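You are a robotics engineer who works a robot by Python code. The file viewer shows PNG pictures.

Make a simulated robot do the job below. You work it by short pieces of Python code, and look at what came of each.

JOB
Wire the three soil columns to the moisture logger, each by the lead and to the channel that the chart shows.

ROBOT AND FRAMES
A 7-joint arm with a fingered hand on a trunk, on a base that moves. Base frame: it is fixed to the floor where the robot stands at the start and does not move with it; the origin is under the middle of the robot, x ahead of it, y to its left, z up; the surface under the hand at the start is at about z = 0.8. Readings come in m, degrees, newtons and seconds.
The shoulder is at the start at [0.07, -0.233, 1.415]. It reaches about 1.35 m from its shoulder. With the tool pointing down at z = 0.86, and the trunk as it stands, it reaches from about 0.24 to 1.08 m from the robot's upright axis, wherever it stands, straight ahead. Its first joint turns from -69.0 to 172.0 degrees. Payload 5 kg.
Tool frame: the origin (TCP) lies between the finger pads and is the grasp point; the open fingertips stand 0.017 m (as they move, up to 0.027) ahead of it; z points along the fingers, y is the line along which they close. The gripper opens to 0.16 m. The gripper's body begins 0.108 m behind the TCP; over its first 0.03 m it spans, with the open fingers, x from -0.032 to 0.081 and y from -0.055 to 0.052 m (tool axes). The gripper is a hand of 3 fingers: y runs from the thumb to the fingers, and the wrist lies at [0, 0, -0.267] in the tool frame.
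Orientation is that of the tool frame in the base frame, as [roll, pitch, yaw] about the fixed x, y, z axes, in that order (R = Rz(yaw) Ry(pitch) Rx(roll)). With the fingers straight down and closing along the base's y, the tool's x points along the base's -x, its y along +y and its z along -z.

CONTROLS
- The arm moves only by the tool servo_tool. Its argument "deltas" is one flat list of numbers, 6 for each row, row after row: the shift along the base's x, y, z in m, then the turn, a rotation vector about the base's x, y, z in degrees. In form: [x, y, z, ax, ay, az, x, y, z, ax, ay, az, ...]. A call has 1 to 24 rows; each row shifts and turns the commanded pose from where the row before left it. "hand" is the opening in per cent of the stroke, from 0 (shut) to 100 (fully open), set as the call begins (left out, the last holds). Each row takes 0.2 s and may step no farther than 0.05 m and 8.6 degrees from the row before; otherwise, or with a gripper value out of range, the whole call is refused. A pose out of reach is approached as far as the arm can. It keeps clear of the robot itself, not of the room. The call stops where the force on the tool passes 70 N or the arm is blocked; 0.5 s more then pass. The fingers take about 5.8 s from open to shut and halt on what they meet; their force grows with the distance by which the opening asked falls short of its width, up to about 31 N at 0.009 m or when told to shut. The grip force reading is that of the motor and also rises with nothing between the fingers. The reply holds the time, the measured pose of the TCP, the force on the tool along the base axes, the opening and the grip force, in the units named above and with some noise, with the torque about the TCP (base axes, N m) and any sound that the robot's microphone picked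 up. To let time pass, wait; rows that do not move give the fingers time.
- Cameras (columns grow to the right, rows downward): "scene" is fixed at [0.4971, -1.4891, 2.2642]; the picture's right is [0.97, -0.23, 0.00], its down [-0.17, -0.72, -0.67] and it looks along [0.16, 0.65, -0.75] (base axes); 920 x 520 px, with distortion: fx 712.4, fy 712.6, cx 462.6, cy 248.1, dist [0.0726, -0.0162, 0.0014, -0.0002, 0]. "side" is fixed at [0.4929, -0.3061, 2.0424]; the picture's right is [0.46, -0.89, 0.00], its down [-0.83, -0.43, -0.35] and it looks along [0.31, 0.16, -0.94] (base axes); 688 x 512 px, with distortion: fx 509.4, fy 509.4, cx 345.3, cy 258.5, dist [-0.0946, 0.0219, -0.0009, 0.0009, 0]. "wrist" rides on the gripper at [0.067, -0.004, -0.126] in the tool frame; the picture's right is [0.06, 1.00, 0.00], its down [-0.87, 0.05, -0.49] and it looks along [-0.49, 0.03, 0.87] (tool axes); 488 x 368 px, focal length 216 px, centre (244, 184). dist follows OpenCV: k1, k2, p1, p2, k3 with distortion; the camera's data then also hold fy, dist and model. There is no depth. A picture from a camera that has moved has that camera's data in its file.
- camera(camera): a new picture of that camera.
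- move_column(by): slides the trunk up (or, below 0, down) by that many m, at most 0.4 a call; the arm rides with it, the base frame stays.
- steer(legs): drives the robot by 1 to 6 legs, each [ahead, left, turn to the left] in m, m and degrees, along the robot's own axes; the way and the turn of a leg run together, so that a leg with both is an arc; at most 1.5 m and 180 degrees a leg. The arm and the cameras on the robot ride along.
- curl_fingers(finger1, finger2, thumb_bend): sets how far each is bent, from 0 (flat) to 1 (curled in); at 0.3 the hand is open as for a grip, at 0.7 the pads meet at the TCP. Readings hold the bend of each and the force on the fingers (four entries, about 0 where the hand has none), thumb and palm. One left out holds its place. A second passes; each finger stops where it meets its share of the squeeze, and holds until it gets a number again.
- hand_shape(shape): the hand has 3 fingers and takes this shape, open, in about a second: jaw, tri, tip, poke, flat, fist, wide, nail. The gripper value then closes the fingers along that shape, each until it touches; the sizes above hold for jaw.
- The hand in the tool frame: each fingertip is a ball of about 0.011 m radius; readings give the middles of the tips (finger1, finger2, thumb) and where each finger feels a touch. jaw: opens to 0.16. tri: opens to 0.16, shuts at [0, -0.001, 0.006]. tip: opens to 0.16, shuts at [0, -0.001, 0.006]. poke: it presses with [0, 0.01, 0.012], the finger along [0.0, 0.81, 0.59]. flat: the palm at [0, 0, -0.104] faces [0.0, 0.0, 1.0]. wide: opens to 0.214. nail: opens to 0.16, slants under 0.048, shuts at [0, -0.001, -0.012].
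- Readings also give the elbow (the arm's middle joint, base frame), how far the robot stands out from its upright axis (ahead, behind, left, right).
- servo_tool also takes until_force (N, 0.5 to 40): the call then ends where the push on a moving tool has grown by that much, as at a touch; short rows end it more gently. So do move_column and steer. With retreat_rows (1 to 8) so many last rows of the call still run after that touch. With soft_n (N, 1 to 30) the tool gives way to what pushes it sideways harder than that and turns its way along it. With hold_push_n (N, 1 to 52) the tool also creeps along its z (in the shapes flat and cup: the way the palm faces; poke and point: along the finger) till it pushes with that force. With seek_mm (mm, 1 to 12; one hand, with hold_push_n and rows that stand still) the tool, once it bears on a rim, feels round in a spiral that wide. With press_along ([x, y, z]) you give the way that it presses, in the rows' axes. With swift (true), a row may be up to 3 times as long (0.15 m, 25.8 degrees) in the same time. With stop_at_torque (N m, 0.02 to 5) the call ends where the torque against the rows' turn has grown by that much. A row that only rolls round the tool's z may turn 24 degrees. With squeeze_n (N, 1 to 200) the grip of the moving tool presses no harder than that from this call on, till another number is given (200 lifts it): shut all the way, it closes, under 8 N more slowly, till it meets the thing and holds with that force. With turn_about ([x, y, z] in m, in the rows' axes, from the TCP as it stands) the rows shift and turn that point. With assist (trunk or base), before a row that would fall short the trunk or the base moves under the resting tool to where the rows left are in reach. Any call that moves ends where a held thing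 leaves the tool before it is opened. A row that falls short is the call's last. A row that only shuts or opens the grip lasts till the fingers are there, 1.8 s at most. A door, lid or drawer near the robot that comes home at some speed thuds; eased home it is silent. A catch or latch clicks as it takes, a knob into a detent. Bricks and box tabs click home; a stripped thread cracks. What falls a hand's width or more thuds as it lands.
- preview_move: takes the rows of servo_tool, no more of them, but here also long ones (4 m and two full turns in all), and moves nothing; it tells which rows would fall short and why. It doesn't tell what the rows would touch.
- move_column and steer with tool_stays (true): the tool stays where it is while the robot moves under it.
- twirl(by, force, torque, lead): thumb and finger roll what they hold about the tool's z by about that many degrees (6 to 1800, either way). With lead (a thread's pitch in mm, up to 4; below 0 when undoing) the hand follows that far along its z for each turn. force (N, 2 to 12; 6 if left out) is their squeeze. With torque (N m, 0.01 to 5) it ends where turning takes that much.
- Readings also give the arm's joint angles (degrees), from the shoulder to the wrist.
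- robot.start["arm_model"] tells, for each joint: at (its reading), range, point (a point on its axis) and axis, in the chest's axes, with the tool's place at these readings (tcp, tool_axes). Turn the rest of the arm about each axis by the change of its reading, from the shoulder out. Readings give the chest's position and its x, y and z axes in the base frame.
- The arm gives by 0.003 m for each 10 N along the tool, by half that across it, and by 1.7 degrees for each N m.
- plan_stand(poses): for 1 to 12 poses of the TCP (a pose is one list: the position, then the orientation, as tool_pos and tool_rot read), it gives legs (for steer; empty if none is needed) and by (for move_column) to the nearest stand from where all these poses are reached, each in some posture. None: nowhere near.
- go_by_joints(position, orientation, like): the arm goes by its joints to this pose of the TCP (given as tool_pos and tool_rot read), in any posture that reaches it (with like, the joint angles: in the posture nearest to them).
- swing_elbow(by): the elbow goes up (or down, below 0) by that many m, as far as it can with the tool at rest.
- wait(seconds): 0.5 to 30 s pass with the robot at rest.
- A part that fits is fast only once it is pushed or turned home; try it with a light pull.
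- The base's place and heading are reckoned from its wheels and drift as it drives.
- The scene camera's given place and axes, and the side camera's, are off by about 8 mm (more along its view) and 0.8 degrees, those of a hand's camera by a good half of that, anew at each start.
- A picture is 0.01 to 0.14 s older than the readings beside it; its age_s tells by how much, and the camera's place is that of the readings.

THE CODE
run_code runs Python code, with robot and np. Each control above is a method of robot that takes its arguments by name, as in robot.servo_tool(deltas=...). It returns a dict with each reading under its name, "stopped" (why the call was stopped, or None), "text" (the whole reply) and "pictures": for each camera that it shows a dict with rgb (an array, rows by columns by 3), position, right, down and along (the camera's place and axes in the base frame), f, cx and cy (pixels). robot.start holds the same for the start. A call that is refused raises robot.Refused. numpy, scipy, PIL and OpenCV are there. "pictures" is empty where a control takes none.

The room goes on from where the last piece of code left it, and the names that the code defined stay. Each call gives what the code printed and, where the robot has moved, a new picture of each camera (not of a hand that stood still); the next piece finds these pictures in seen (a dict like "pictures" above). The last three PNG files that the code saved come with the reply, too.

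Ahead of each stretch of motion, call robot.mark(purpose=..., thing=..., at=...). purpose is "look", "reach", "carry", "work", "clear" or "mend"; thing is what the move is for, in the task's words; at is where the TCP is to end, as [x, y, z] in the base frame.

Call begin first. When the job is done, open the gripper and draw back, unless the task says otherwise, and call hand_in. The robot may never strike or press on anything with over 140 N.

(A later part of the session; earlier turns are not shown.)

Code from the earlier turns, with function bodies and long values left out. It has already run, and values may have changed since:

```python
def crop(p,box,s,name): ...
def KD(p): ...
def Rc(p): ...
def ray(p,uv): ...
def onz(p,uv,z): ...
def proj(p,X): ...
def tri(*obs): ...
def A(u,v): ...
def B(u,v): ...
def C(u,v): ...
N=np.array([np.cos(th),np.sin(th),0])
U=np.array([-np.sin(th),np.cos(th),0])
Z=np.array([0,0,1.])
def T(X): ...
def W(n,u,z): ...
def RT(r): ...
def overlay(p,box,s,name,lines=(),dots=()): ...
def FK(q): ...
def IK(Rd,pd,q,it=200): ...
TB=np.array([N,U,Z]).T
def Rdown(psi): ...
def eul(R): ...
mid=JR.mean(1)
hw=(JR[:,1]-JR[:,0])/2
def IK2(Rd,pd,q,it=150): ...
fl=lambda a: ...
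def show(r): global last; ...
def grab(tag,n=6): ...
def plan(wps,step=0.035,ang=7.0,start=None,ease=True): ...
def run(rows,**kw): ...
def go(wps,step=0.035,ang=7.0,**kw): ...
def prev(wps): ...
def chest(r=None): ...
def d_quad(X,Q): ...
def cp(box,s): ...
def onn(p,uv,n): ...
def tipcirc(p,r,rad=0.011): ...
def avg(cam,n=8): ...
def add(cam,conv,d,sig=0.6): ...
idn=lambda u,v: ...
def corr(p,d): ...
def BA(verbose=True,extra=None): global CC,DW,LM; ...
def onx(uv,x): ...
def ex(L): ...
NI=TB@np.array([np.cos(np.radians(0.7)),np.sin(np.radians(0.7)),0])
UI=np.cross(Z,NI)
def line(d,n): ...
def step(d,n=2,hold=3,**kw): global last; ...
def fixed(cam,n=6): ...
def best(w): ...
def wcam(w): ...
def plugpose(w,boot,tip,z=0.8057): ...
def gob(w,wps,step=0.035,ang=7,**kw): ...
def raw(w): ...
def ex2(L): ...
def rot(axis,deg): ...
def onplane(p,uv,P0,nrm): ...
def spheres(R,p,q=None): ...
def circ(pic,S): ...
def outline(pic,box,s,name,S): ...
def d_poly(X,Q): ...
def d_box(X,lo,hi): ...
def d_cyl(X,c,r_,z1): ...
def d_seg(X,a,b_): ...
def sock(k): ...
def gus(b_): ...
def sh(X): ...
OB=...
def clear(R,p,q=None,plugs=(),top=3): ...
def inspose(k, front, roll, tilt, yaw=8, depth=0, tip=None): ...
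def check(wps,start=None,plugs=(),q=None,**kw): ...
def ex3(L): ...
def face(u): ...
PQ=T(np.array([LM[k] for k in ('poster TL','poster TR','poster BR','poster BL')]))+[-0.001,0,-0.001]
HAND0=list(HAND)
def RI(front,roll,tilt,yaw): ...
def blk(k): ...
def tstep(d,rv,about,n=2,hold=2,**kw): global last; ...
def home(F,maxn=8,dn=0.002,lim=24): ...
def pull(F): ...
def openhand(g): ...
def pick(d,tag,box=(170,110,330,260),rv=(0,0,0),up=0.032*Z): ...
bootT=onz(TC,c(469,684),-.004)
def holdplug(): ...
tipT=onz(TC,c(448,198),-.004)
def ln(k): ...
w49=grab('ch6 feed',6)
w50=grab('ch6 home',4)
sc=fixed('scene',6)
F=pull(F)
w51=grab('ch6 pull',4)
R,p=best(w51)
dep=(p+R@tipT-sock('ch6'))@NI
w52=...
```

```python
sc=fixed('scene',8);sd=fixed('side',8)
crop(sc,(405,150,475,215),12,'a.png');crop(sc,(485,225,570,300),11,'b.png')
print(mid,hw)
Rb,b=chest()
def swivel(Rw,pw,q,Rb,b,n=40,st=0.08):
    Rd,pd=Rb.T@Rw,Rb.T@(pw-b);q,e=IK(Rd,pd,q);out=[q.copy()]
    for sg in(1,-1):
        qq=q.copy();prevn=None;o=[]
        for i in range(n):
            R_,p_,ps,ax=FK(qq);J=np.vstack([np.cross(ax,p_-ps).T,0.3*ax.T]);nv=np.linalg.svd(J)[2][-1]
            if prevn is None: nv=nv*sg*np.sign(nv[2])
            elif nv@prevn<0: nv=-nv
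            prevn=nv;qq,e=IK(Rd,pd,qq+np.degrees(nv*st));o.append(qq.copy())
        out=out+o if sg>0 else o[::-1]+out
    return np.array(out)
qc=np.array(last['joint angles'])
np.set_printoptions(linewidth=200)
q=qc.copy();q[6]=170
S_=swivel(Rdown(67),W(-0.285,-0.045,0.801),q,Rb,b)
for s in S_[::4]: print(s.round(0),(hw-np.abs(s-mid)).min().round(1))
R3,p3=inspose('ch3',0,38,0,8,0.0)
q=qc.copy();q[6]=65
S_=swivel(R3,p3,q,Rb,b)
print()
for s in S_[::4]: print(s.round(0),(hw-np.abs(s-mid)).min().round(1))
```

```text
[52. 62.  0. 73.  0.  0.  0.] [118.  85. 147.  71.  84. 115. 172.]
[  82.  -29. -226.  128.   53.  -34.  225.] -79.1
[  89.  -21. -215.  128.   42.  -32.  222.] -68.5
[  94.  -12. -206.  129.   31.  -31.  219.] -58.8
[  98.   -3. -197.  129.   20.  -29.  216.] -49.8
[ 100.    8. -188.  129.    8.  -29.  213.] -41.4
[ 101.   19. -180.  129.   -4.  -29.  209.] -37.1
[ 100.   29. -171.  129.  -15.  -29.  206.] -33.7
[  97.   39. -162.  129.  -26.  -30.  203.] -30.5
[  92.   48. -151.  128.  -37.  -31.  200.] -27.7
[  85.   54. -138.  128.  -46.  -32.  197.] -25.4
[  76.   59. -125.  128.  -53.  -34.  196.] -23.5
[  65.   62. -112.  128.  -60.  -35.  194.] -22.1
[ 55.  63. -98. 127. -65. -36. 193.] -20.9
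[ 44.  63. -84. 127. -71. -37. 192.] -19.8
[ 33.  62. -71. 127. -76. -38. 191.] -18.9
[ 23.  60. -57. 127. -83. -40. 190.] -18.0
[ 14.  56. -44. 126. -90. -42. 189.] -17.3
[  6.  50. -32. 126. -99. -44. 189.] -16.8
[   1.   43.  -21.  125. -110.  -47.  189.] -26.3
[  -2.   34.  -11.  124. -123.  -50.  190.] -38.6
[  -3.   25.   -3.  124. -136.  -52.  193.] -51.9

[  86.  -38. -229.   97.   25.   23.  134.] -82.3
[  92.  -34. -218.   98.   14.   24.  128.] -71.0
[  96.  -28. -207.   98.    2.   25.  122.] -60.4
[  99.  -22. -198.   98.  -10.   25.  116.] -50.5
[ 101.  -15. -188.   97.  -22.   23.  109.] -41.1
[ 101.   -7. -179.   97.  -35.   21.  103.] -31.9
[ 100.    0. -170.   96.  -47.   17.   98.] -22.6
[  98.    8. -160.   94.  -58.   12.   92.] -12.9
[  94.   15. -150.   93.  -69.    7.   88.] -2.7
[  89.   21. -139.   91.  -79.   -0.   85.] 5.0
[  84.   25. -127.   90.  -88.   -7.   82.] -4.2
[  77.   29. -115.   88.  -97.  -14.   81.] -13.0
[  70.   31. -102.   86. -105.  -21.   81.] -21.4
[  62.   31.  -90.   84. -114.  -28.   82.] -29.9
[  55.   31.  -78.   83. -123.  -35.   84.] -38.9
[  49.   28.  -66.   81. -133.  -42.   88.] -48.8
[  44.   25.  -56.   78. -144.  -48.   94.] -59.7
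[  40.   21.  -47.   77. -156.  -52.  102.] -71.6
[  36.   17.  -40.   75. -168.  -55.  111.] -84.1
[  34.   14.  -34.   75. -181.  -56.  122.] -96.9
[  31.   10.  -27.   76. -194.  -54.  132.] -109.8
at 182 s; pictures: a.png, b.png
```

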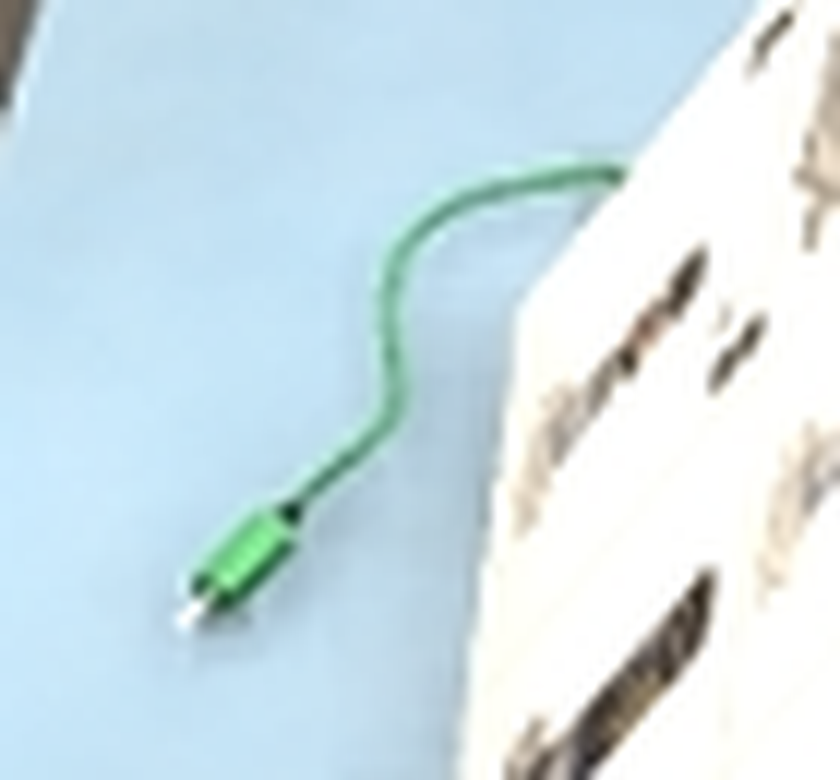

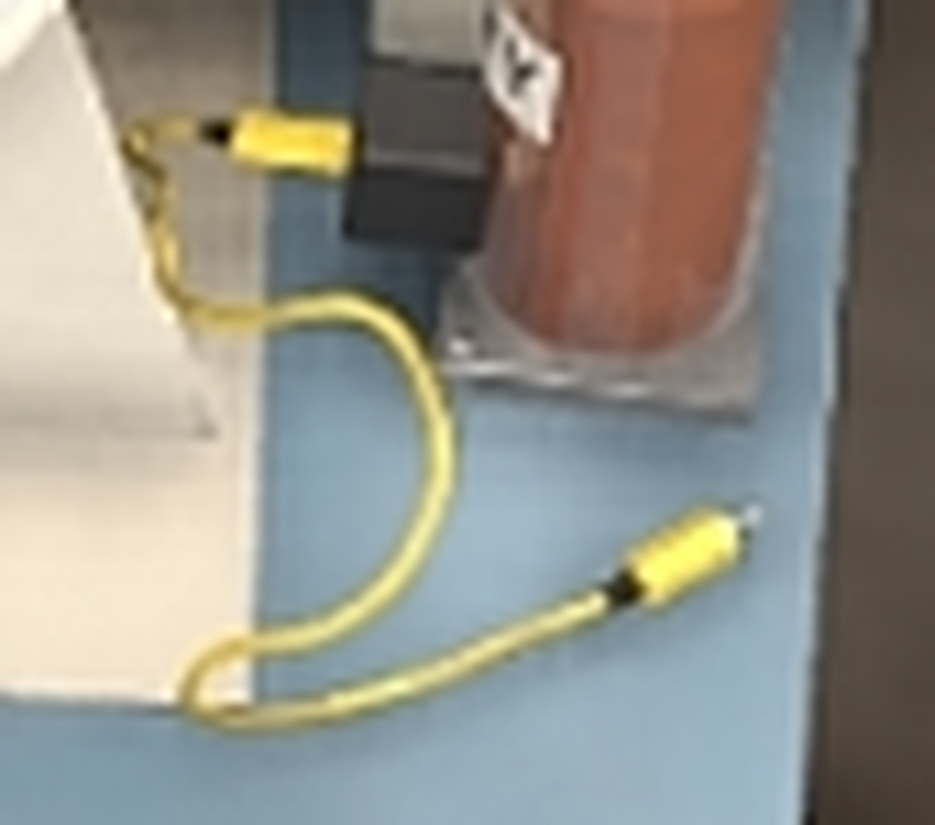

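```python
for nm,px in dict(boot=(405+291/12-.5,150+510/12-.5),rear=(405+278/12-.5,150+524/12-.5),front=(405+210/12-.5,150+592/12-.5),tip=(405+185/12-.5,150+622/12-.5)).items(): print('gB',nm,T(onz(sc,px,.8057)))
for nm,px in dict(boot=(485+607/11-.5,225+598/11-.5),rear=(485+637/11-.5,225+582/11-.5),front=(485+730/11-.5,225+530/11-.5),tip=(485+762/11-.5,225+511/11-.5)).items(): print('yA',nm,T(onz(sc,px,.8057)))
# floor obstacles
for z in(.45,.6,.7): print('stool',z,[T(onz(sd,px,z))[:2].round(2).tolist() for px in[(178,140),(222,180),(268,135),(222,99)]])
print('fridge corner',T(onz(sd,(160,104),0)),T(onz(sd,(57,176),0)),T(onz(sc,(411,113),0)),T(onz(sc,(452,118),0)))
print('counter',T(onz(sc,(228,150),0)),T(onz(sc,(80,318),0)),T(onz(sc,(130,50),0.9)),T(onz(sc,(0,245),0.9)))
print('base',T(np.r_[last['robot x, y, heading'][:2],0]),np.degrees(np.arctan2(N[1],N[0])))
print('shoulder',T(Rb@FK(qc)[2][1]+b))
```

```text
gB boot [-0.2786 -0.0191  0.8057]
gB rear [-0.2808 -0.0245  0.8057]
gB front [-0.2926 -0.0508  0.8057]
gB tip [-0.2965 -0.0621  0.8057]
yA boot [ 0.0726 -0.2945  0.8057]
yA rear [ 0.0793 -0.2883  0.8057]
yA front [ 0.1002 -0.2681  0.8057]
yA tip [ 0.1074 -0.2607  0.8057]
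stool 0.45 [[-0.16, 0.81], [-0.13, 0.56], [0.11, 0.6], [0.07, 0.85]]
stool 0.6 [[-0.18, 0.69], [-0.16, 0.46], [0.06, 0.5], [0.03, 0.73]]
stool 0.7 [[-0.2, 0.61], [-0.18, 0.4], [0.03, 0.44], [0.0, 0.65]]
fridge corner [-0.0436  1.4031  0.    ] [-0.648   1.3836  0.    ] [-0.6512  1.3669  0.    ] [-0.4382  1.3642  0.    ]
counter [-1.4496  0.926   0.    ] [-1.626  -0.1064  0.    ] [-1.3507  0.3741  0.9   ] [-1.264 -0.49   0.9  ]
base [-0.7847  0.0984  0.    ] -21.6
shoulder [-0.625  -0.0877  1.4791]
at 182 s; pictures: none, as the robot has not moved
```

```python
import time
bx=np.r_[last['robot x, y, heading'][:2],0]
def stand(dn,du,dh,dz):
    Rz=rot(Z,dh);return Rz@Rb,bx+Rz@(b-bx)+dn*N+du*U+dz*Z
R3,p3=inspose('ch3',0,38,0,8,0.0);R2,p2=inspose('ch2',0,28,0,8,0.0)
poses=dict(gB=(Rdown(70),W(-0.281,-0.026,0.801),[76,59,-125,128,-53,-34,170]),ch3=(R3,p3,[89,21,-139,91,-79,0,85]),yA=(Rdown(226),W(0.08,-0.288,0.801),[70,50,-125,80,-50,-30,20]),ch2=(R2,p2,[89,21,-139,91,-79,0,85]))
t0=time.time()
for st in[(0,.2,0,0),(0,.25,0,0),(0,.3,0,0),(0,.35,0,0),(0.03,.3,0,0),(0.03,.3,0,0.05),(0.03,.3,0,-0.05),(0.03,.2,20,0),(0.03,.4,0,0)]:
    Rb2,b2=stand(*st);o=[]
    for k,(R_,p_,q_) in poses.items():
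        S_=swivel(R_,p_,np.array(q_,float),Rb2,b2,n=12,st=0.12);m=(hw-np.abs(S_-mid)).min(1);i=m.argmax()
        j=np.abs(S_[:,2]+125).argmin()
        o.append(f"{k} best {m[i]:.0f} {S_[i].round(0).astype(int).tolist()} | J3-125: {m[j]:.0f} {S_[j].round(0).astype(int).tolist()}")
    print(st);print('\n'.join('    '+x for x in o))
print(time.time()-t0)
```

```text
(0, 0.2, 0, 0)
    gB best 10 [20, 84, -67, 126, -52, -31, 162] | J3-125: 8 [75, 82, -127, 126, -45, -29, 164]
    ch3 best 5 [91, 39, -142, 99, -77, -12, 77] | J3-125: -5 [81, 46, -123, 97, -89, -21, 74]
    yA best 32 [72, 75, -111, 68, -52, 9, -26] | J3-125: 20 [83, 74, -127, 69, -47, 12, -22]
    ch2 best 10 [90, 45, -134, 102, -74, -14, 73] | J3-125: 4 [84, 49, -125, 101, -80, -18, 71]
(0, 0.25, 0, 0)
    gB best 16 [18, 88, -69, 124, -45, -27, 156] | J3-125: 15 [71, 88, -123, 124, -43, -27, 157]
    ch3 best 6 [90, 46, -140, 99, -78, -17, 73] | J3-125: -3 [82, 51, -125, 98, -87, -22, 70]
    yA best 33 [72, 75, -112, 63, -51, 12, -30] | J3-125: 24 [79, 75, -123, 64, -48, 15, -27]
    ch2 best 10 [91, 50, -137, 103, -72, -16, 69] | J3-125: 6 [85, 53, -127, 102, -78, -19, 67]
(0, 0.3, 0, 0)
    gB best 22 [71, 93, -123, 122, -42, -24, 150] | J3-125: 22 [71, 93, -123, 122, -42, -24, 150]
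    ch3 best 5 [91, 50, -142, 100, -76, -19, 69] | J3-125: -1 [82, 55, -127, 98, -85, -24, 66]
    yA best 34 [71, 75, -113, 57, -50, 17, -34] | J3-125: 23 [77, 74, -124, 58, -47, 19, -31]
    ch2 best 11 [90, 56, -134, 102, -73, -19, 64] | J3-125: 6 [83, 59, -124, 102, -78, -22, 62]
(0, 0.35, 0, 0)
    gB best 25 [66, 96, -119, 119, -40, -20, 145] | J3-125: 23 [71, 97, -124, 119, -41, -20, 144]
    ch3 best 7 [89, 56, -139, 99, -77, -23, 63] | J3-125: -0 [80, 60, -124, 98, -84, -28, 61]
    yA best 33 [66, 74, -110, 49, -51, 21, -39] | J3-125: 21 [75, 73, -126, 51, -45, 25, -34]
    ch2 best 11 [91, 60, -136, 102, -71, -21, 59] | J3-125: 8 [85, 63, -126, 101, -76, -23, 57]
(0.03, 0.3, 0, 0)
    gB best 20 [69, 94, -124, 124, -40, -26, 150] | J3-125: 20 [69, 94, -124, 124, -40, -26, 150]
    ch3 best 5 [91, 50, -142, 103, -77, -20, 72] | J3-125: -1 [82, 56, -127, 102, -85, -25, 70]
    yA best 34 [71, 78, -113, 63, -50, 14, -33] | J3-125: 23 [78, 78, -124, 64, -47, 16, -30]
    ch2 best 10 [89, 57, -134, 106, -74, -21, 66] | J3-125: 5 [83, 60, -124, 105, -79, -24, 65]
(0.03, 0.3, 0, 0.05)
    gB best 24 [12, 89, -72, 119, -33, -26, 148] | J3-125: 21 [65, 89, -126, 119, -32, -26, 149]
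    ch3 best 8 [83, 50, -137, 98, -76, -23, 70] | J3-125: 3 [77, 53, -127, 97, -81, -27, 68]
    yA best 38 [62, 75, -109, 58, -46, 16, -32] | J3-125: 22 [72, 74, -125, 59, -40, 19, -27]
    ch2 best 13 [85, 55, -134, 102, -70, -22, 65] | J3-125: 9 [78, 57, -124, 101, -75, -25, 63]
(0.03, 0.3, 0, -0.05)
    gB best 16 [85, 100, -130, 128, -51, -25, 151] | J3-125: 16 [79, 100, -126, 128, -49, -25, 151]
    ch3 best 3 [96, 53, -142, 108, -81, -19, 73] | J3-125: -8 [84, 59, -123, 106, -92, -25, 71]
    yA best 29 [79, 82, -116, 67, -55, 12, -34] | J3-125: 20 [87, 81, -127, 67, -52, 14, -32]
    ch2 best 8 [97, 57, -139, 110, -75, -18, 68] | J3-125: 1 [88, 62, -124, 109, -83, -22, 66]
(0.03, 0.2, 20, 0)
    gB best 14 [60, 102, -132, 130, -22, -31, 156] | J3-125: 14 [49, 101, -123, 130, -19, -31, 157]
    ch3 best 5 [88, 68, -140, 110, -79, -21, 81] | J3-125: -2 [77, 72, -125, 109, -86, -24, 80]
    yA best 50 [28, 97, -92, 78, -26, 17, -12] | J3-125: 23 [70, 99, -124, 77, -37, 14, -20]
    ch2 best 9 [90, 73, -138, 113, -74, -22, 76] | J3-125: 7 [83, 75, -127, 112, -77, -23, 75]
(0.03, 0.4, 0, 0)
    gB best 26 [64, 101, -121, 118, -36, -18, 138] | J3-125: 22 [70, 102, -125, 118, -37, -18, 138]
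    ch3 best 6 [88, 63, -137, 101, -78, -28, 60] | J3-125: 2 [81, 65, -126, 101, -82, -30, 59]
    yA best 35 [64, 76, -111, 47, -49, 24, -42] | J3-125: 20 [74, 75, -127, 49, -43, 28, -36]
    ch2 best 12 [89, 67, -133, 104, -72, -25, 55] | J3-125: 8 [82, 69, -123, 104, -76, -27, 54]
0.46320509910583496
at 182 s; pictures: none, as the robot has not moved
```

```python
tipS,bootS=tipT.copy(),bootT.copy()
tipT=np.array([-0.040,-0.006,-0.004]);bootT=np.array([0.0115,0.001,-0.004]);HAND=holdplug()
for k,pl in(('ch3',['ch6','loam']),('ch2',['ch3','ch6','loam'])):
  for roll in(10,15,20,25,28,31,34,38,42):
    for tilt in(0,4):
        o=[]
        for dep in(-0.003,0.0135):
            R_,p_=inspose(k,0,roll,tilt,8,dep,tipT)
            c=[x for x in clear(R_,p_,None,pl,top=6) if x[2] not in('pin','plug')][:3];o.append(c)
        print(k,roll,tilt,o[0],'||',o[1])
```

```text
ch3 10 0 [(-3.6, 'poster', 'cam'), (3.0, 'gusL', 'thumb'), (33.4, 'table', 'f-1')] || [(10.6, 'poster', 'cam'), (18.2, 'gusL', 'thumb'), (33.4, 'table', 'f-1')]
ch3 10 4 [(0.8, 'poster', 'cam'), (4.6, 'gusL', 'thumb'), (57.5, 'plug ch6', 'thumb')] || [(15.0, 'poster', 'cam'), (19.5, 'gusL', 'cam'), (57.2, 'plug ch6', 'thumb')]
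ch3 15 0 [(-2.2, 'poster', 'cam'), (3.8, 'gusL', 'thumb'), (31.6, 'table', 'f-1')] || [(12.0, 'poster', 'cam'), (18.8, 'gusL', 'thumb'), (31.6, 'table', 'f-1')]
ch3 15 4 [(2.1, 'poster', 'cam'), (5.5, 'gusL', 'thumb'), (33.7, 'table', 'f-1')] || [(16.4, 'poster', 'cam'), (20.4, 'gusL', 'thumb'), (33.7, 'table', 'f-1')]
ch3 20 0 [(-0.3, 'poster', 'cam'), (4.7, 'gusL', 'thumb'), (28.1, 'table', 'f-1')] || [(14.0, 'poster', 'cam'), (19.5, 'gusL', 'thumb'), (28.1, 'table', 'f-1')]
ch3 20 4 [(3.9, 'poster', 'cam'), (6.4, 'gusL', 'thumb'), (30.2, 'table', 'f-1')] || [(18.1, 'poster', 'cam'), (21.1, 'gusL', 'thumb'), (30.2, 'table', 'f-1')]
ch3 25 0 [(2.1, 'poster', 'cam'), (5.6, 'gusL', 'thumb'), (24.5, 'table', 'f-1')] || [(16.4, 'poster', 'cam'), (20.1, 'gusL', 'thumb'), (24.5, 'table', 'f-1')]
ch3 25 4 [(6.1, 'poster', 'cam'), (7.4, 'gusL', 'thumb'), (26.6, 'table', 'f-1')] || [(20.3, 'poster', 'cam'), (21.8, 'gusL', 'thumb'), (26.6, 'table', 'f-1')]
ch3 28 0 [(3.8, 'poster', 'cam'), (6.2, 'gusL', 'thumb'), (22.4, 'table', 'f-1')] || [(18.0, 'poster', 'cam'), (20.5, 'gusL', 'thumb'), (22.4, 'table', 'f-1')]
ch3 28 4 [(7.6, 'poster', 'cam'), (8.1, 'gusL', 'thumb'), (24.5, 'table', 'f-1')] || [(21.9, 'poster', 'cam'), (22.2, 'gusL', 'thumb'), (24.5, 'table', 'f-1')]
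ch3 31 0 [(5.6, 'poster', 'cam'), (6.8, 'gusL', 'thumb'), (20.2, 'table', 'f-1')] || [(19.8, 'poster', 'cam'), (20.2, 'table', 'f-1'), (21.0, 'gusL', 'thumb')]
ch3 31 4 [(8.7, 'gusL', 'thumb'), (9.3, 'poster', 'cam'), (22.4, 'table', 'f-1')] || [(22.4, 'table', 'f-1'), (22.7, 'gusL', 'thumb'), (23.5, 'poster', 'cam')]
ch3 34 0 [(7.5, 'gusL', 'thumb'), (7.8, 'poster', 'cam'), (18.1, 'table', 'f-1')] || [(18.1, 'table', 'f-1'), (21.4, 'gusL', 'thumb'), (21.8, 'poster', 'cam')]
ch3 34 4 [(9.4, 'gusL', 'thumb'), (11.1, 'poster', 'cam'), (20.3, 'table', 'f-1')] || [(20.3, 'table', 'f-1'), (23.1, 'gusL', 'thumb'), (25.3, 'poster', 'cam')]
ch3 38 0 [(8.5, 'gusL', 'thumb'), (12.5, 'poster', 'cam'), (15.4, 'table', 'f-1')] || [(15.4, 'table', 'f-1'), (22.0, 'gusL', 'thumb'), (25.8, 'poster', 'cam')]
ch3 38 4 [(10.3, 'gusL', 'thumb'), (15.3, 'poster', 'cam'), (17.5, 'table', 'f-1')] || [(17.5, 'table', 'f-1'), (23.1, 'gusL', 'f+1'), (28.7, 'poster', 'cam')]
ch3 42 0 [(9.5, 'gusL', 'thumb'), (12.6, 'table', 'f-1'), (18.8, 'poster', 'cam')] || [(12.6, 'table', 'f-1'), (22.5, 'gusL', 'f+1'), (31.0, 'poster', 'cam')]
ch3 42 4 [(11.3, 'gusL', 'thumb'), (14.8, 'table', 'f-1'), (21.0, 'poster', 'cam')] || [(14.8, 'table', 'f-1'), (23.0, 'gusL', 'f+1'), (33.5, 'poster', 'cam')]
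ch2 10 0 [(-1.0, 'poster', 'cam'), (3.2, 'plug ch3', 'thumb'), (15.9, 'gusL', 'thumb')] || [(1.1, 'plug ch3', 'thumb'), (13.2, 'poster', 'cam'), (28.4, 'gusL', 'thumb')]
ch2 10 4 [(3.4, 'poster', 'cam'), (4.9, 'plug ch3', 'thumb'), (17.8, 'gusL', 'thumb')] || [(3.5, 'plug ch3', 'thumb'), (17.6, 'poster', 'cam'), (30.3, 'gusL', 'thumb')]
ch2 15 0 [(0.4, 'poster', 'cam'), (6.2, 'plug ch3', 'thumb'), (18.4, 'gusL', 'thumb')] || [(4.1, 'plug ch3', 'thumb'), (14.6, 'poster', 'cam'), (30.3, 'gusL', 'thumb')]
ch2 15 4 [(4.7, 'poster', 'cam'), (7.8, 'plug ch3', 'thumb'), (20.1, 'gusL', 'thumb')] || [(6.2, 'plug ch3', 'thumb'), (19.0, 'poster', 'cam'), (32.3, 'gusL', 'thumb')]
ch2 20 0 [(4.9, 'poster', 'cam'), (9.2, 'plug ch3', 'thumb'), (20.7, 'gusL', 'thumb')] || [(6.8, 'plug ch3', 'thumb'), (17.7, 'poster', 'cam'), (28.1, 'table', 'f-1')]
ch2 20 4 [(8.4, 'poster', 'cam'), (10.6, 'plug ch3', 'thumb'), (22.5, 'gusL', 'thumb')] || [(9.0, 'plug ch3', 'thumb'), (21.6, 'poster', 'cam'), (30.2, 'table', 'f-1')]
ch2 25 0 [(11.7, 'plug ch3', 'thumb'), (13.5, 'poster', 'cam'), (23.2, 'gusL', 'thumb')] || [(9.5, 'plug ch3', 'thumb'), (24.1, 'poster', 'cam'), (24.5, 'table', 'f-1')]
ch2 25 4 [(13.1, 'plug ch3', 'thumb'), (16.0, 'poster', 'cam'), (25.0, 'gusL', 'thumb')] || [(11.4, 'plug ch3', 'thumb'), (26.6, 'table', 'f-1'), (27.3, 'poster', 'cam')]
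ch2 28 0 [(13.2, 'plug ch3', 'thumb'), (19.4, 'poster', 'cam'), (22.4, 'table', 'f-1')] || [(10.9, 'plug ch3', 'thumb'), (22.4, 'table', 'f-1'), (29.0, 'poster', 'cam')]
ch2 28 4 [(14.4, 'plug ch3', 'thumb'), (21.4, 'poster', 'cam'), (24.5, 'table', 'f-1')] || [(12.8, 'plug ch3', 'thumb'), (24.5, 'table', 'f-1'), (31.8, 'poster', 'cam')]
ch2 31 0 [(14.5, 'plug ch3', 'thumb'), (20.2, 'table', 'f-1'), (25.5, 'poster', 'cam')] || [(12.3, 'plug ch3', 'thumb'), (20.2, 'table', 'f-1'), (32.7, 'blocks', 'f-1')]
ch2 31 4 [(15.7, 'plug ch3', 'thumb'), (22.4, 'table', 'f-1'), (27.2, 'poster', 'cam')] || [(14.2, 'plug ch3', 'thumb'), (22.4, 'table', 'f-1'), (30.4, 'cols', 'box')]
ch2 34 0 [(15.8, 'plug ch3', 'thumb'), (18.1, 'table', 'f-1'), (28.1, 'gusL', 'thumb')] || [(13.7, 'plug ch3', 'thumb'), (18.1, 'table', 'f-1'), (30.6, 'blocks', 'f-1')]
ch2 34 4 [(17.0, 'plug ch3', 'thumb'), (20.3, 'table', 'f-1'), (29.9, 'gusL', 'thumb')] || [(15.4, 'plug ch3', 'thumb'), (20.3, 'table', 'f-1'), (25.1, 'cols', 'box')]
ch2 38 0 [(15.4, 'table', 'f-1'), (17.5, 'plug ch3', 'thumb'), (30.4, 'gusL', 'thumb')] || [(15.4, 'plug ch3', 'thumb'), (15.4, 'table', 'f-1'), (25.6, 'cols', 'box')]
ch2 38 4 [(17.5, 'table', 'f-1'), (18.6, 'plug ch3', 'thumb'), (32.2, 'gusL', 'thumb')] || [(16.9, 'plug ch3', 'thumb'), (17.5, 'table', 'f-1'), (19.4, 'cols', 'box')]
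ch2 42 0 [(12.6, 'table', 'f-1'), (19.0, 'plug ch3', 'thumb'), (32.8, 'gusL', 'thumb')] || [(12.6, 'table', 'f-1'), (16.9, 'plug ch3', 'thumb'), (21.5, 'cols', 'box')]
ch2 42 4 [(14.8, 'table', 'f-1'), (20.0, 'plug ch3', 'thumb'), (29.7, 'cols', 'box')] || [(14.8, 'table', 'f-1'), (15.3, 'cols', 'box'), (18.4, 'plug ch3', 'thumb')]
at 182 s; pictures: none, as the robot has not moved
```

```python
HAND=openhand(0.009)
ax=np.cos(np.radians(247))*N+np.sin(np.radians(247))*U
for psi in(67,72):
  for lean in(0,5,8,12):
    Rg=rot(ax,lean)@Rdown(psi);print(psi,lean,TB.T@(-Rg[:,2]),clear(Rg,W(-0.2813,-0.026,0.801),None,top=2))
R,p=best(w52);up=-R[:,2]
ex=[(p+0.022*up-0.004*NI,RI(1,14,5,6.5)),(p+0.062*up-0.003*NI,RI(1,13,9,5)),(W(-0.010,-0.066,0.95),RI(1,7,4,2)),(W(-0.008,-0.055,1.04),RI(1,1,0,3)),(W(-0.025,-0.048,1.10),Rdown(345)),(W(-0.11,-0.04,1.112),Rdown(285)),(W(-0.25,-0.03,1.04),Rdown(190))]
check(ex[:2],start=(R,p),plugs=['ch6','clay'])
check(ex[2:],start=ex[1][::-1])
check(ex,start=(R,p),plugs=['ch6','clay'])
prev(ex)
```

```text
67 0 [0. 0. 1.] [(-1.0, 'poster', 'f+1'), (-0.7, 'table', 'f+1')]
67 5 [-0.0802  0.0341  0.9962] [(-2.8, 'table', 'thumb'), (2.3, 'poster', 'f+1')]
67 8 [-0.1281  0.0544  0.9903] [(-4.1, 'table', 'thumb'), (4.4, 'poster', 'f+1')]
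67 12 [-0.1914  0.0812  0.9781] [(-6.6, 'table', 'thumb'), (7.2, 'poster', 'f+1')]
72 0 [0. 0. 1.] [(-1.5, 'poster', 'f+1'), (-0.7, 'table', 'f+1')]
72 5 [-0.0802  0.0341  0.9962] [(-2.8, 'table', 'thumb'), (1.8, 'poster', 'f+1')]
72 8 [-0.1281  0.0544  0.9903] [(-4.1, 'table', 'thumb'), (3.8, 'poster', 'f+1')]
72 12 [-0.1914  0.0812  0.9781] [(-6.6, 'table', 'thumb'), (6.6, 'poster', 'f+1')]
{'logger': (3.0, 'f+1', [-0.032, -0.094, 0.837]), 'plug ch6': (3.7, 'f+1', [-0.032, -0.094, 0.837]), 'poster': (16.0, 'neck', [-0.032, -0.094, 0.837]), 'gusL': (25.7, 'thumb', [-0.032, -0.094, 0.837]), 'table': (27.9, 'thumb', [-0.032, -0.094, 0.837]), 'blocks': (32.2, 'f+1', [-0.032, -0.094, 0.837]), 'chart': (30.4, 'cam', [-0.034, -0.079, 0.898])} [  92.   52. -123.  101.  -74.   -1. -106.]
{'logger': (9.3, 'f+1', [-0.034, -0.079, 0.898]), 'poster': (17.5, 'box', [-0.031, -0.078, 0.902]), 'chart': (16.5, 'cam', [-0.01, -0.067, 0.946]), 'gusL': (35.3, 'thumb', [-0.034, -0.079, 0.898])} [  99.   64. -115.  143.  -76.  -11.   89.]
{'logger': (3.0, 'f+1', [-0.032, -0.094, 0.837]), 'plug ch6': (3.7, 'f+1', [-0.032, -0.094, 0.837]), 'poster': (14.5, 'box', [-0.031, -0.077, 0.908]), 'gusL': (25.7, 'thumb', [-0.032, -0.094, 0.837]), 'table': (27.9, 'thumb', [-0.032, -0.094, 0.837]), 'blocks': (32.2, 'f+1', [-0.032, -0.094, 0.837]), 'chart': (17.0, 'cam', [-0.012, -0.068, 0.942])} [  99.   64. -115.  143.  -76.  -11.   89.]
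every row is in reach
fingertips at the last pose, as now bent (base frame): [[0.768, 0.034, 1.054], [0.797, 0.028, 1.054], [0.774, -0.012, 1.055]]
at 182 s; pictures: scene, wrist, side
```

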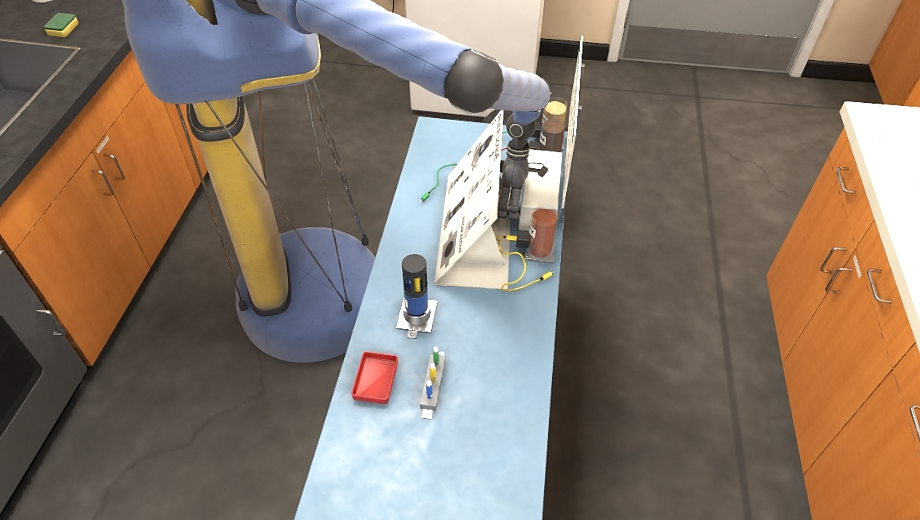

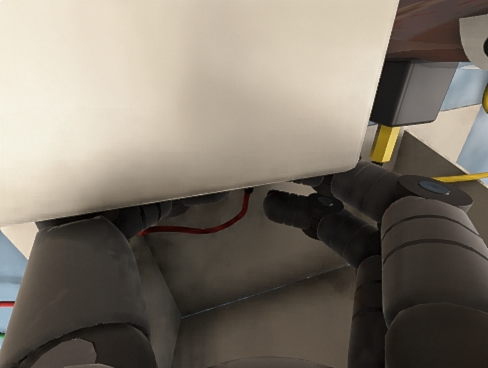

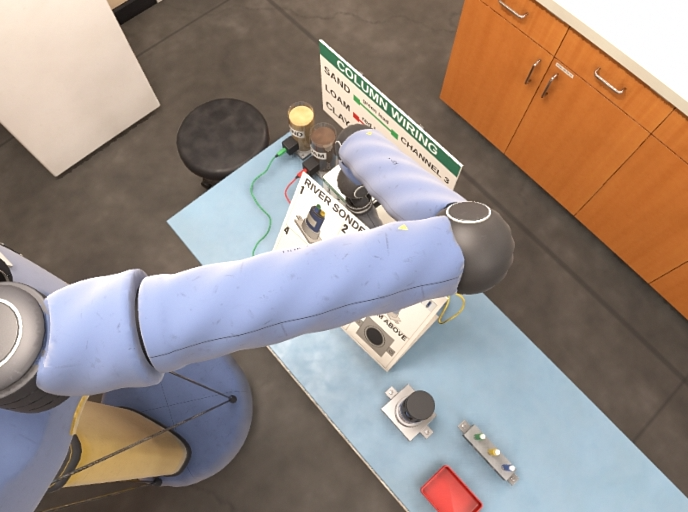

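```python
robot.mark(purpose='clear',thing='red lead plug in channel 6',at=fl(ex[3][0]))
r=gob(w52,ex[:2],step=0.01,ang=3,until_force=5)
if not r['stopped']:
    rows,Pp,Rr=plan(ex[2:],step=0.022,ang=7.5,start=ex[1][::-1])
    k=int(np.argmax(T(Pp)[:,2]>1.04));print(len(rows),k)
    r=run(rows[:k]);w53=grab('out ch6',3)
    if not r['stopped'] and np.linalg.norm(r['contact_force'])<3:
        robot.mark(purpose='reach',thing='free plug of the green lead',at=fl(W(-0.281,-0.026,0.801)))
        r=run(rows[k:]);w54=grab('over poster',3)
    crop(w53,(0,0,488,368),2.4,'a.png')
```

```text
t 185.4 T [-0.0337 -0.0792  0.9005] rot [166.1, 8.0, -26.1] F(n,u,z) [ 0.  -0.1  0.2] gap 0.0189 grip 0.2 stop None
   q [92.3, 51.3, -122.9, 101.8, -74.6, -0.7, -104.3] ff [0.0, 0.0, 0.0, 0.1, 0.1, 0.0] {"joints allow a turn about the tool's z of": [280.0, -70.0]}
33 8
t 187.4 T [-0.0069 -0.0533  1.0506] rot [179.3, -0.1, -25.4] F(n,u,z) [0.3 0.4 0.1] gap 0.0189 grip 0.0 stop None
   q [102.8, 61.9, -115.6, 112.7, -75.5, -0.4, -104.2] ff [0.0, 0.0, 0.0, 0.0, 0.0, 0.0] {"joints allow a turn about the tool's z of": [270.0, -70.0]}
t 192.6 T [-0.2454 -0.0303  1.0479] rot [-179.8, 0.1, 171.2] F(n,u,z) [-1.1  0.1  0.2] gap 0.0187 grip 0.1 stop None
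   q [104.9, 62.1, -121.1, 143.4, -74.0, -10.2, 87.9] ff [0.0, 0.1, 0.0, 0.0, 0.0, 0.0] {"joints allow a turn about the tool's z of": [80.0, -250.0]}
t 193.2 T [-0.25   -0.0289  1.0423] rot [-179.9, -0.1, 168.2] F(n,u,z) [-0.3  0.5 -0.1] gap 0.0187 grip 0.0 stop None
   q [104.2, 61.9, -121.1, 143.5, -73.7, -10.9, 91.1] ff [0.1, 0.0, 0.0, 0.0, 0.0, 0.0] {"joints allow a turn about the tool's z of": [80.0, -260.0]}
at 193 s; pictures: scene, wrist, side, a.png
```

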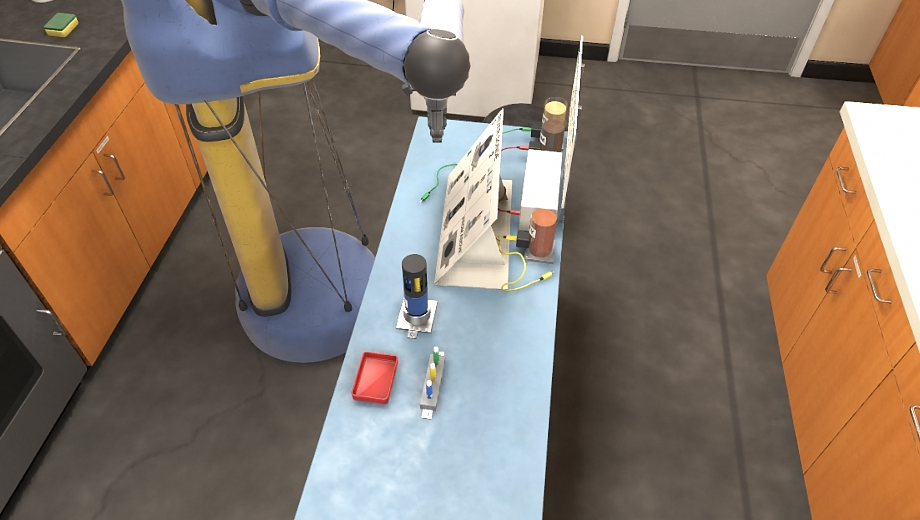

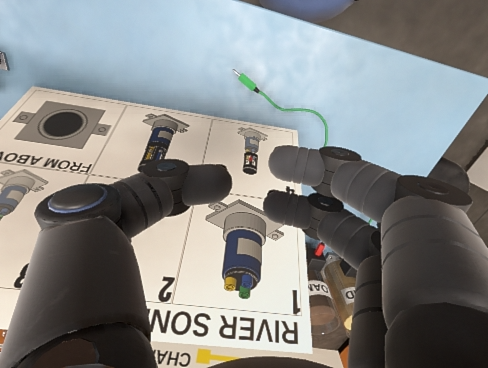

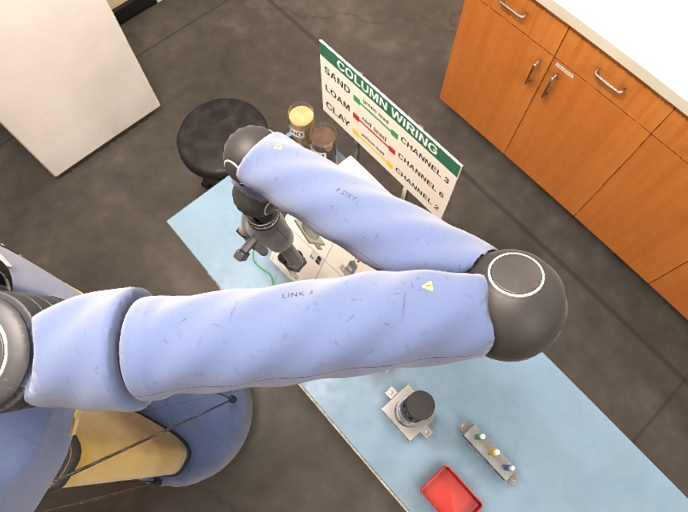

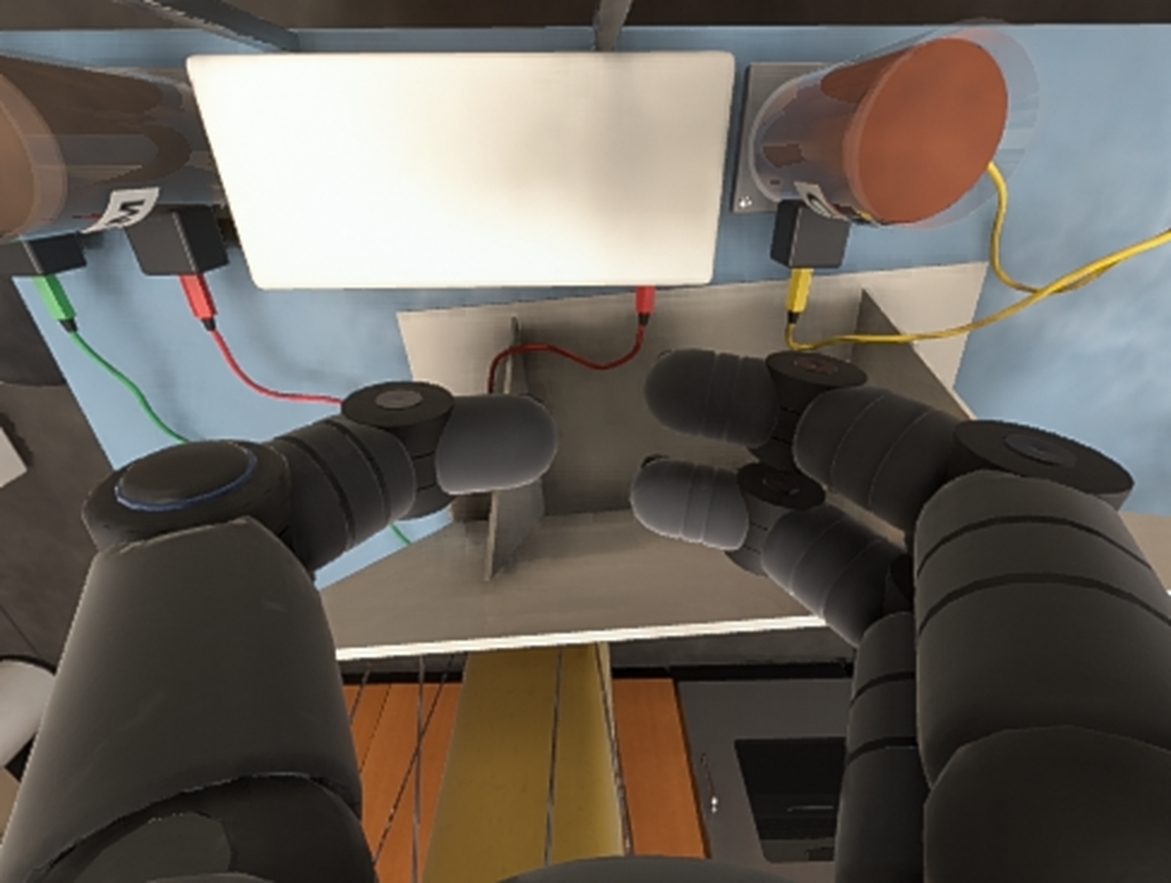

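```python
wp=[(W(-0.275,-0.028,0.94),Rdown(128))]
check(wp)
r=go(wp,ang=8)
d=rot(Z,-last['robot x, y, heading'][2])@(0.27*U)
r=show(robot.steer(legs=[[float(d[0]),float(d[1]),0.0]],tool_stays=True))
print(last['robot x, y, heading'],T(np.r_[last['robot x, y, heading'][:2],0]))
w55=grab('after steer',5)
sc=fixed('scene',6);sd=fixed('side',6)
R,p=best(w55)
outline(sc,(380,60,500,220),6,'b.png',spheres(R,p,np.array(last['joint angles'])))
overlay(wcam(w55),(0,0,488,368),2.4,'a.png',lines=[([W(*a) for a in list(PQ)+[PQ[0]]],(255,0,0)),([W(-0.2786,-0.0191,.8057),W(-0.2965,-0.0621,.8057)],(255,0,255))])
```

```text
{} [  92.   60. -125.  139.  -66.  -24.  148.]
t 195.5 T [-0.2768 -0.0303  0.9398] rot [-179.9, 0.4, 106.5] F(n,u,z) [-0.5  0.4  1. ] gap 0.0187 grip 0.1 stop None
   q [93.1, 58.7, -126.2, 139.8, -66.2, -24.2, 150.1] ff [0.1, 0.1, 0.1, 0.1, 0.0, 0.0] {"joints allow a turn about the tool's z of": [20.0, -320.0]}
t 201.4 T [-0.2797 -0.0156  0.9398] rot [180.0, 0.2, 106.9] F(n,u,z) [ 0.3  0.4 -0.4] gap 0.0187 grip 0.0 stop None
   q [97.2, 102.1, -124.8, 134.1, -70.4, -20.5, 103.4] ff [0.0, 0.0, 0.1, 0.1, 0.1, 0.0] {}
[0.4214, 0.5886, 1.5] [-0.7946  0.3767  0.    ]
at 201 s; pictures: scene, wrist, side, b.png, a.png
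```

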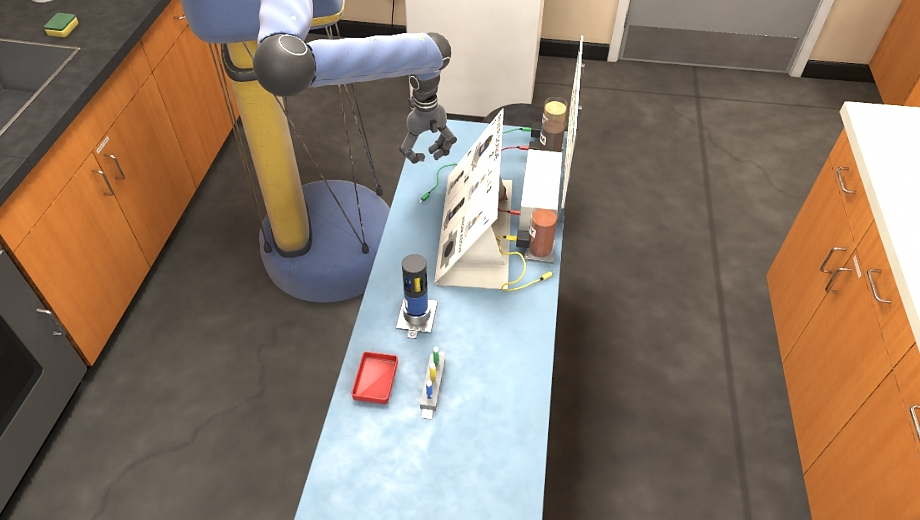

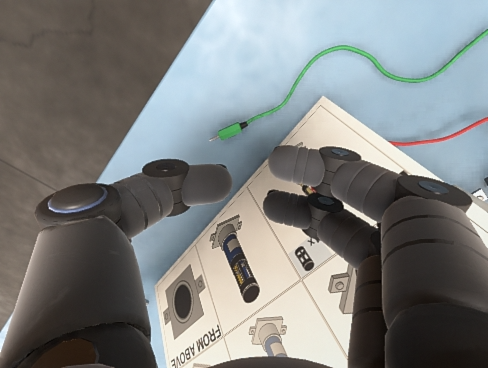

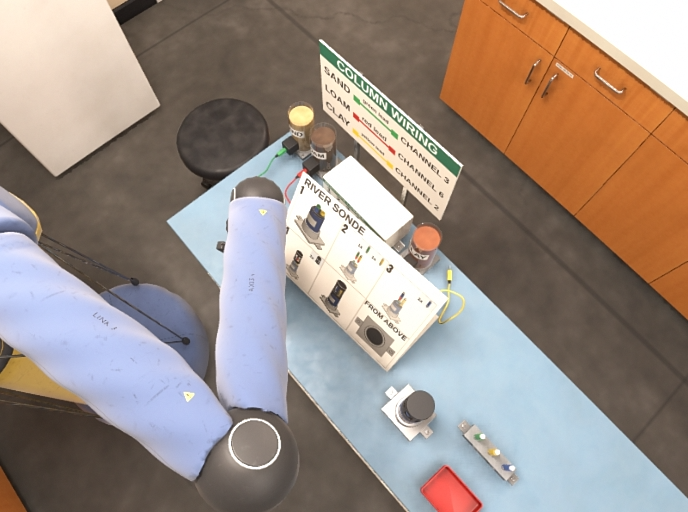

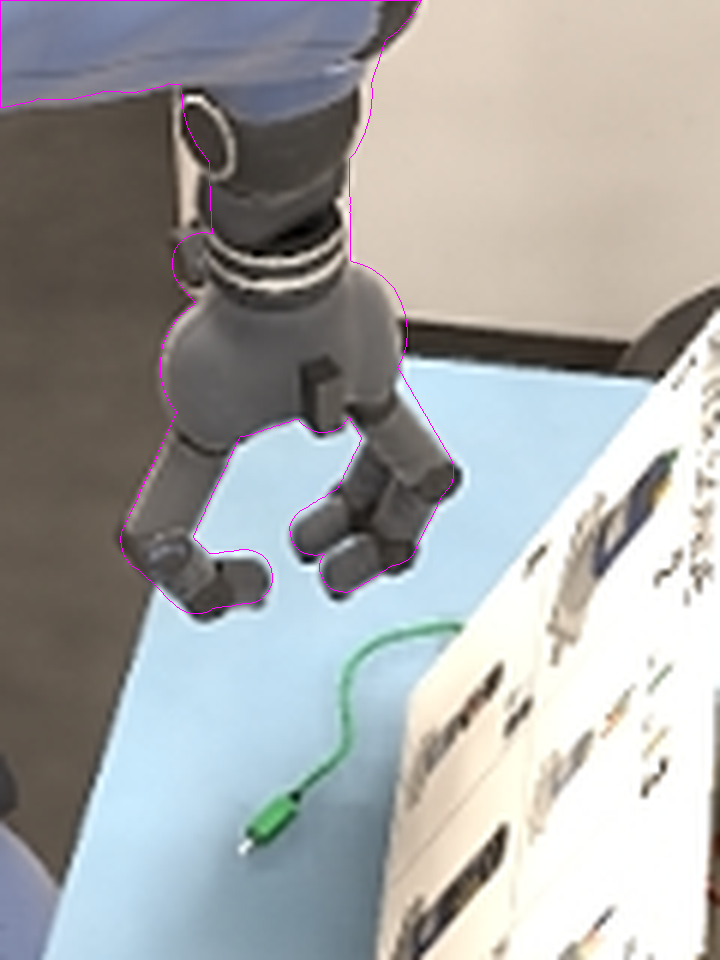

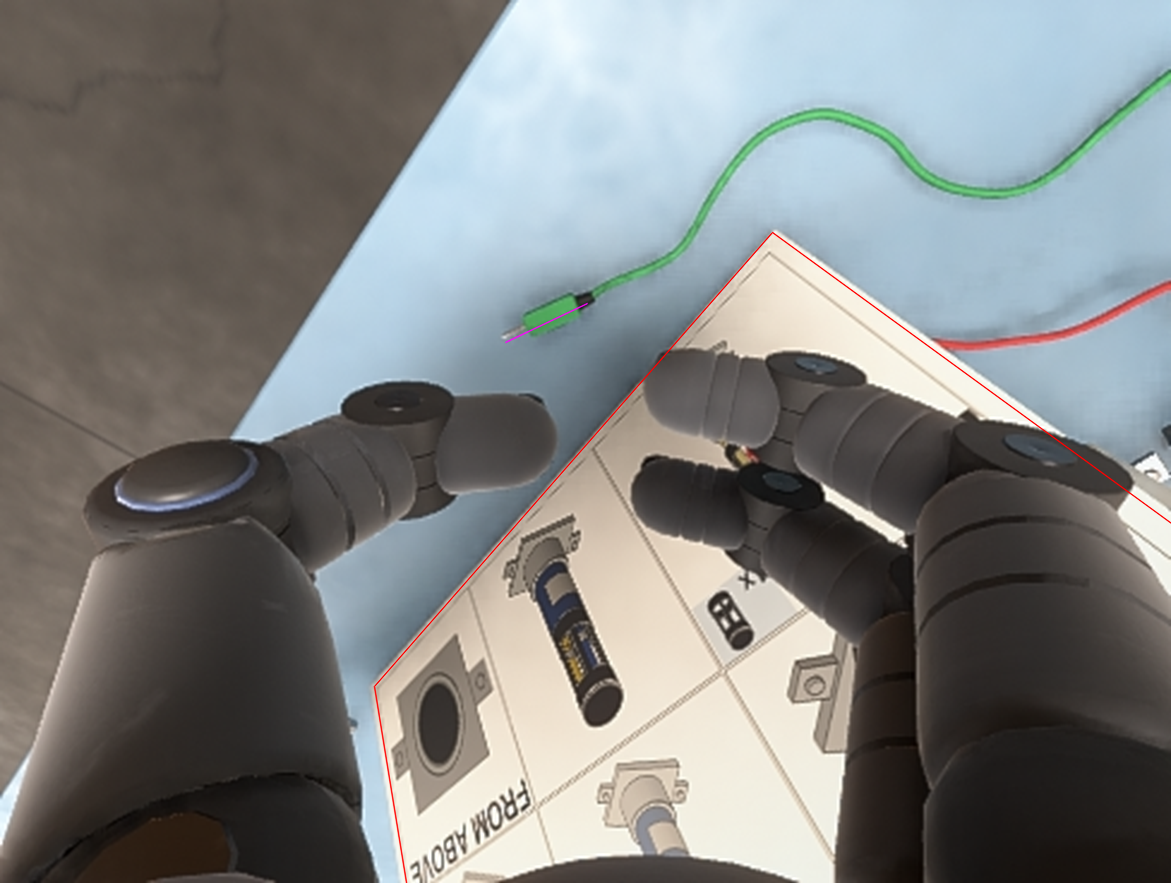

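```python
cw=wcam(w55)
crop(w55,(195,105,265,155),14,'a.png')
cord=[(595,294),(640,272),(680,252),(705,205),(745,152),(785,123),(822,114),(865,125),(900,148),(930,180),(990,194),(1040,182),(1100,135),(1169,77)]
P_=np.array([T(onz(cw,(x/2.4-.5,y/2.4-.5),.802)) for x,y in cord]);print(P_,np.linalg.norm(np.diff(P_,axis=0),axis=1).sum()+np.linalg.norm(P_[-1]-[-0.046,0.279,0.84]))
print('poster corner',T(onz(cw,(775/2.4-.5,230/2.4-.5),PQ[3][2] if PQ[3][2]<.9 else .803)),PQ)
```

```text
[[-0.2783 -0.0137  0.802 ]
 [-0.2692  0.0091  0.802 ]
 [-0.2616  0.0286  0.802 ]
 [-0.2684  0.0504  0.802 ]
 [-0.2716  0.0765  0.802 ]
 [-0.2674  0.0951  0.802 ]
 [-0.2584  0.1079  0.802 ]
 [-0.2412  0.1181  0.802 ]
 [-0.2223  0.1237  0.802 ]
 [-0.2009  0.1262  0.802 ]
 [-0.1753  0.1419  0.802 ]
 [-0.1632  0.1596  0.802 ]
 [-0.1621  0.1856  0.802 ]
 [-0.1624  0.2135  0.802 ]] 0.43473909128616706
poster corner [-0.2363  0.0655  0.8035] [[-0.0863  0.0767  1.0636]
 [-0.0499 -0.3414  1.06  ]
 [-0.199  -0.3547  0.8032]
 [-0.2366  0.0642  0.8035]]
at 201 s; pictures: a.png
```

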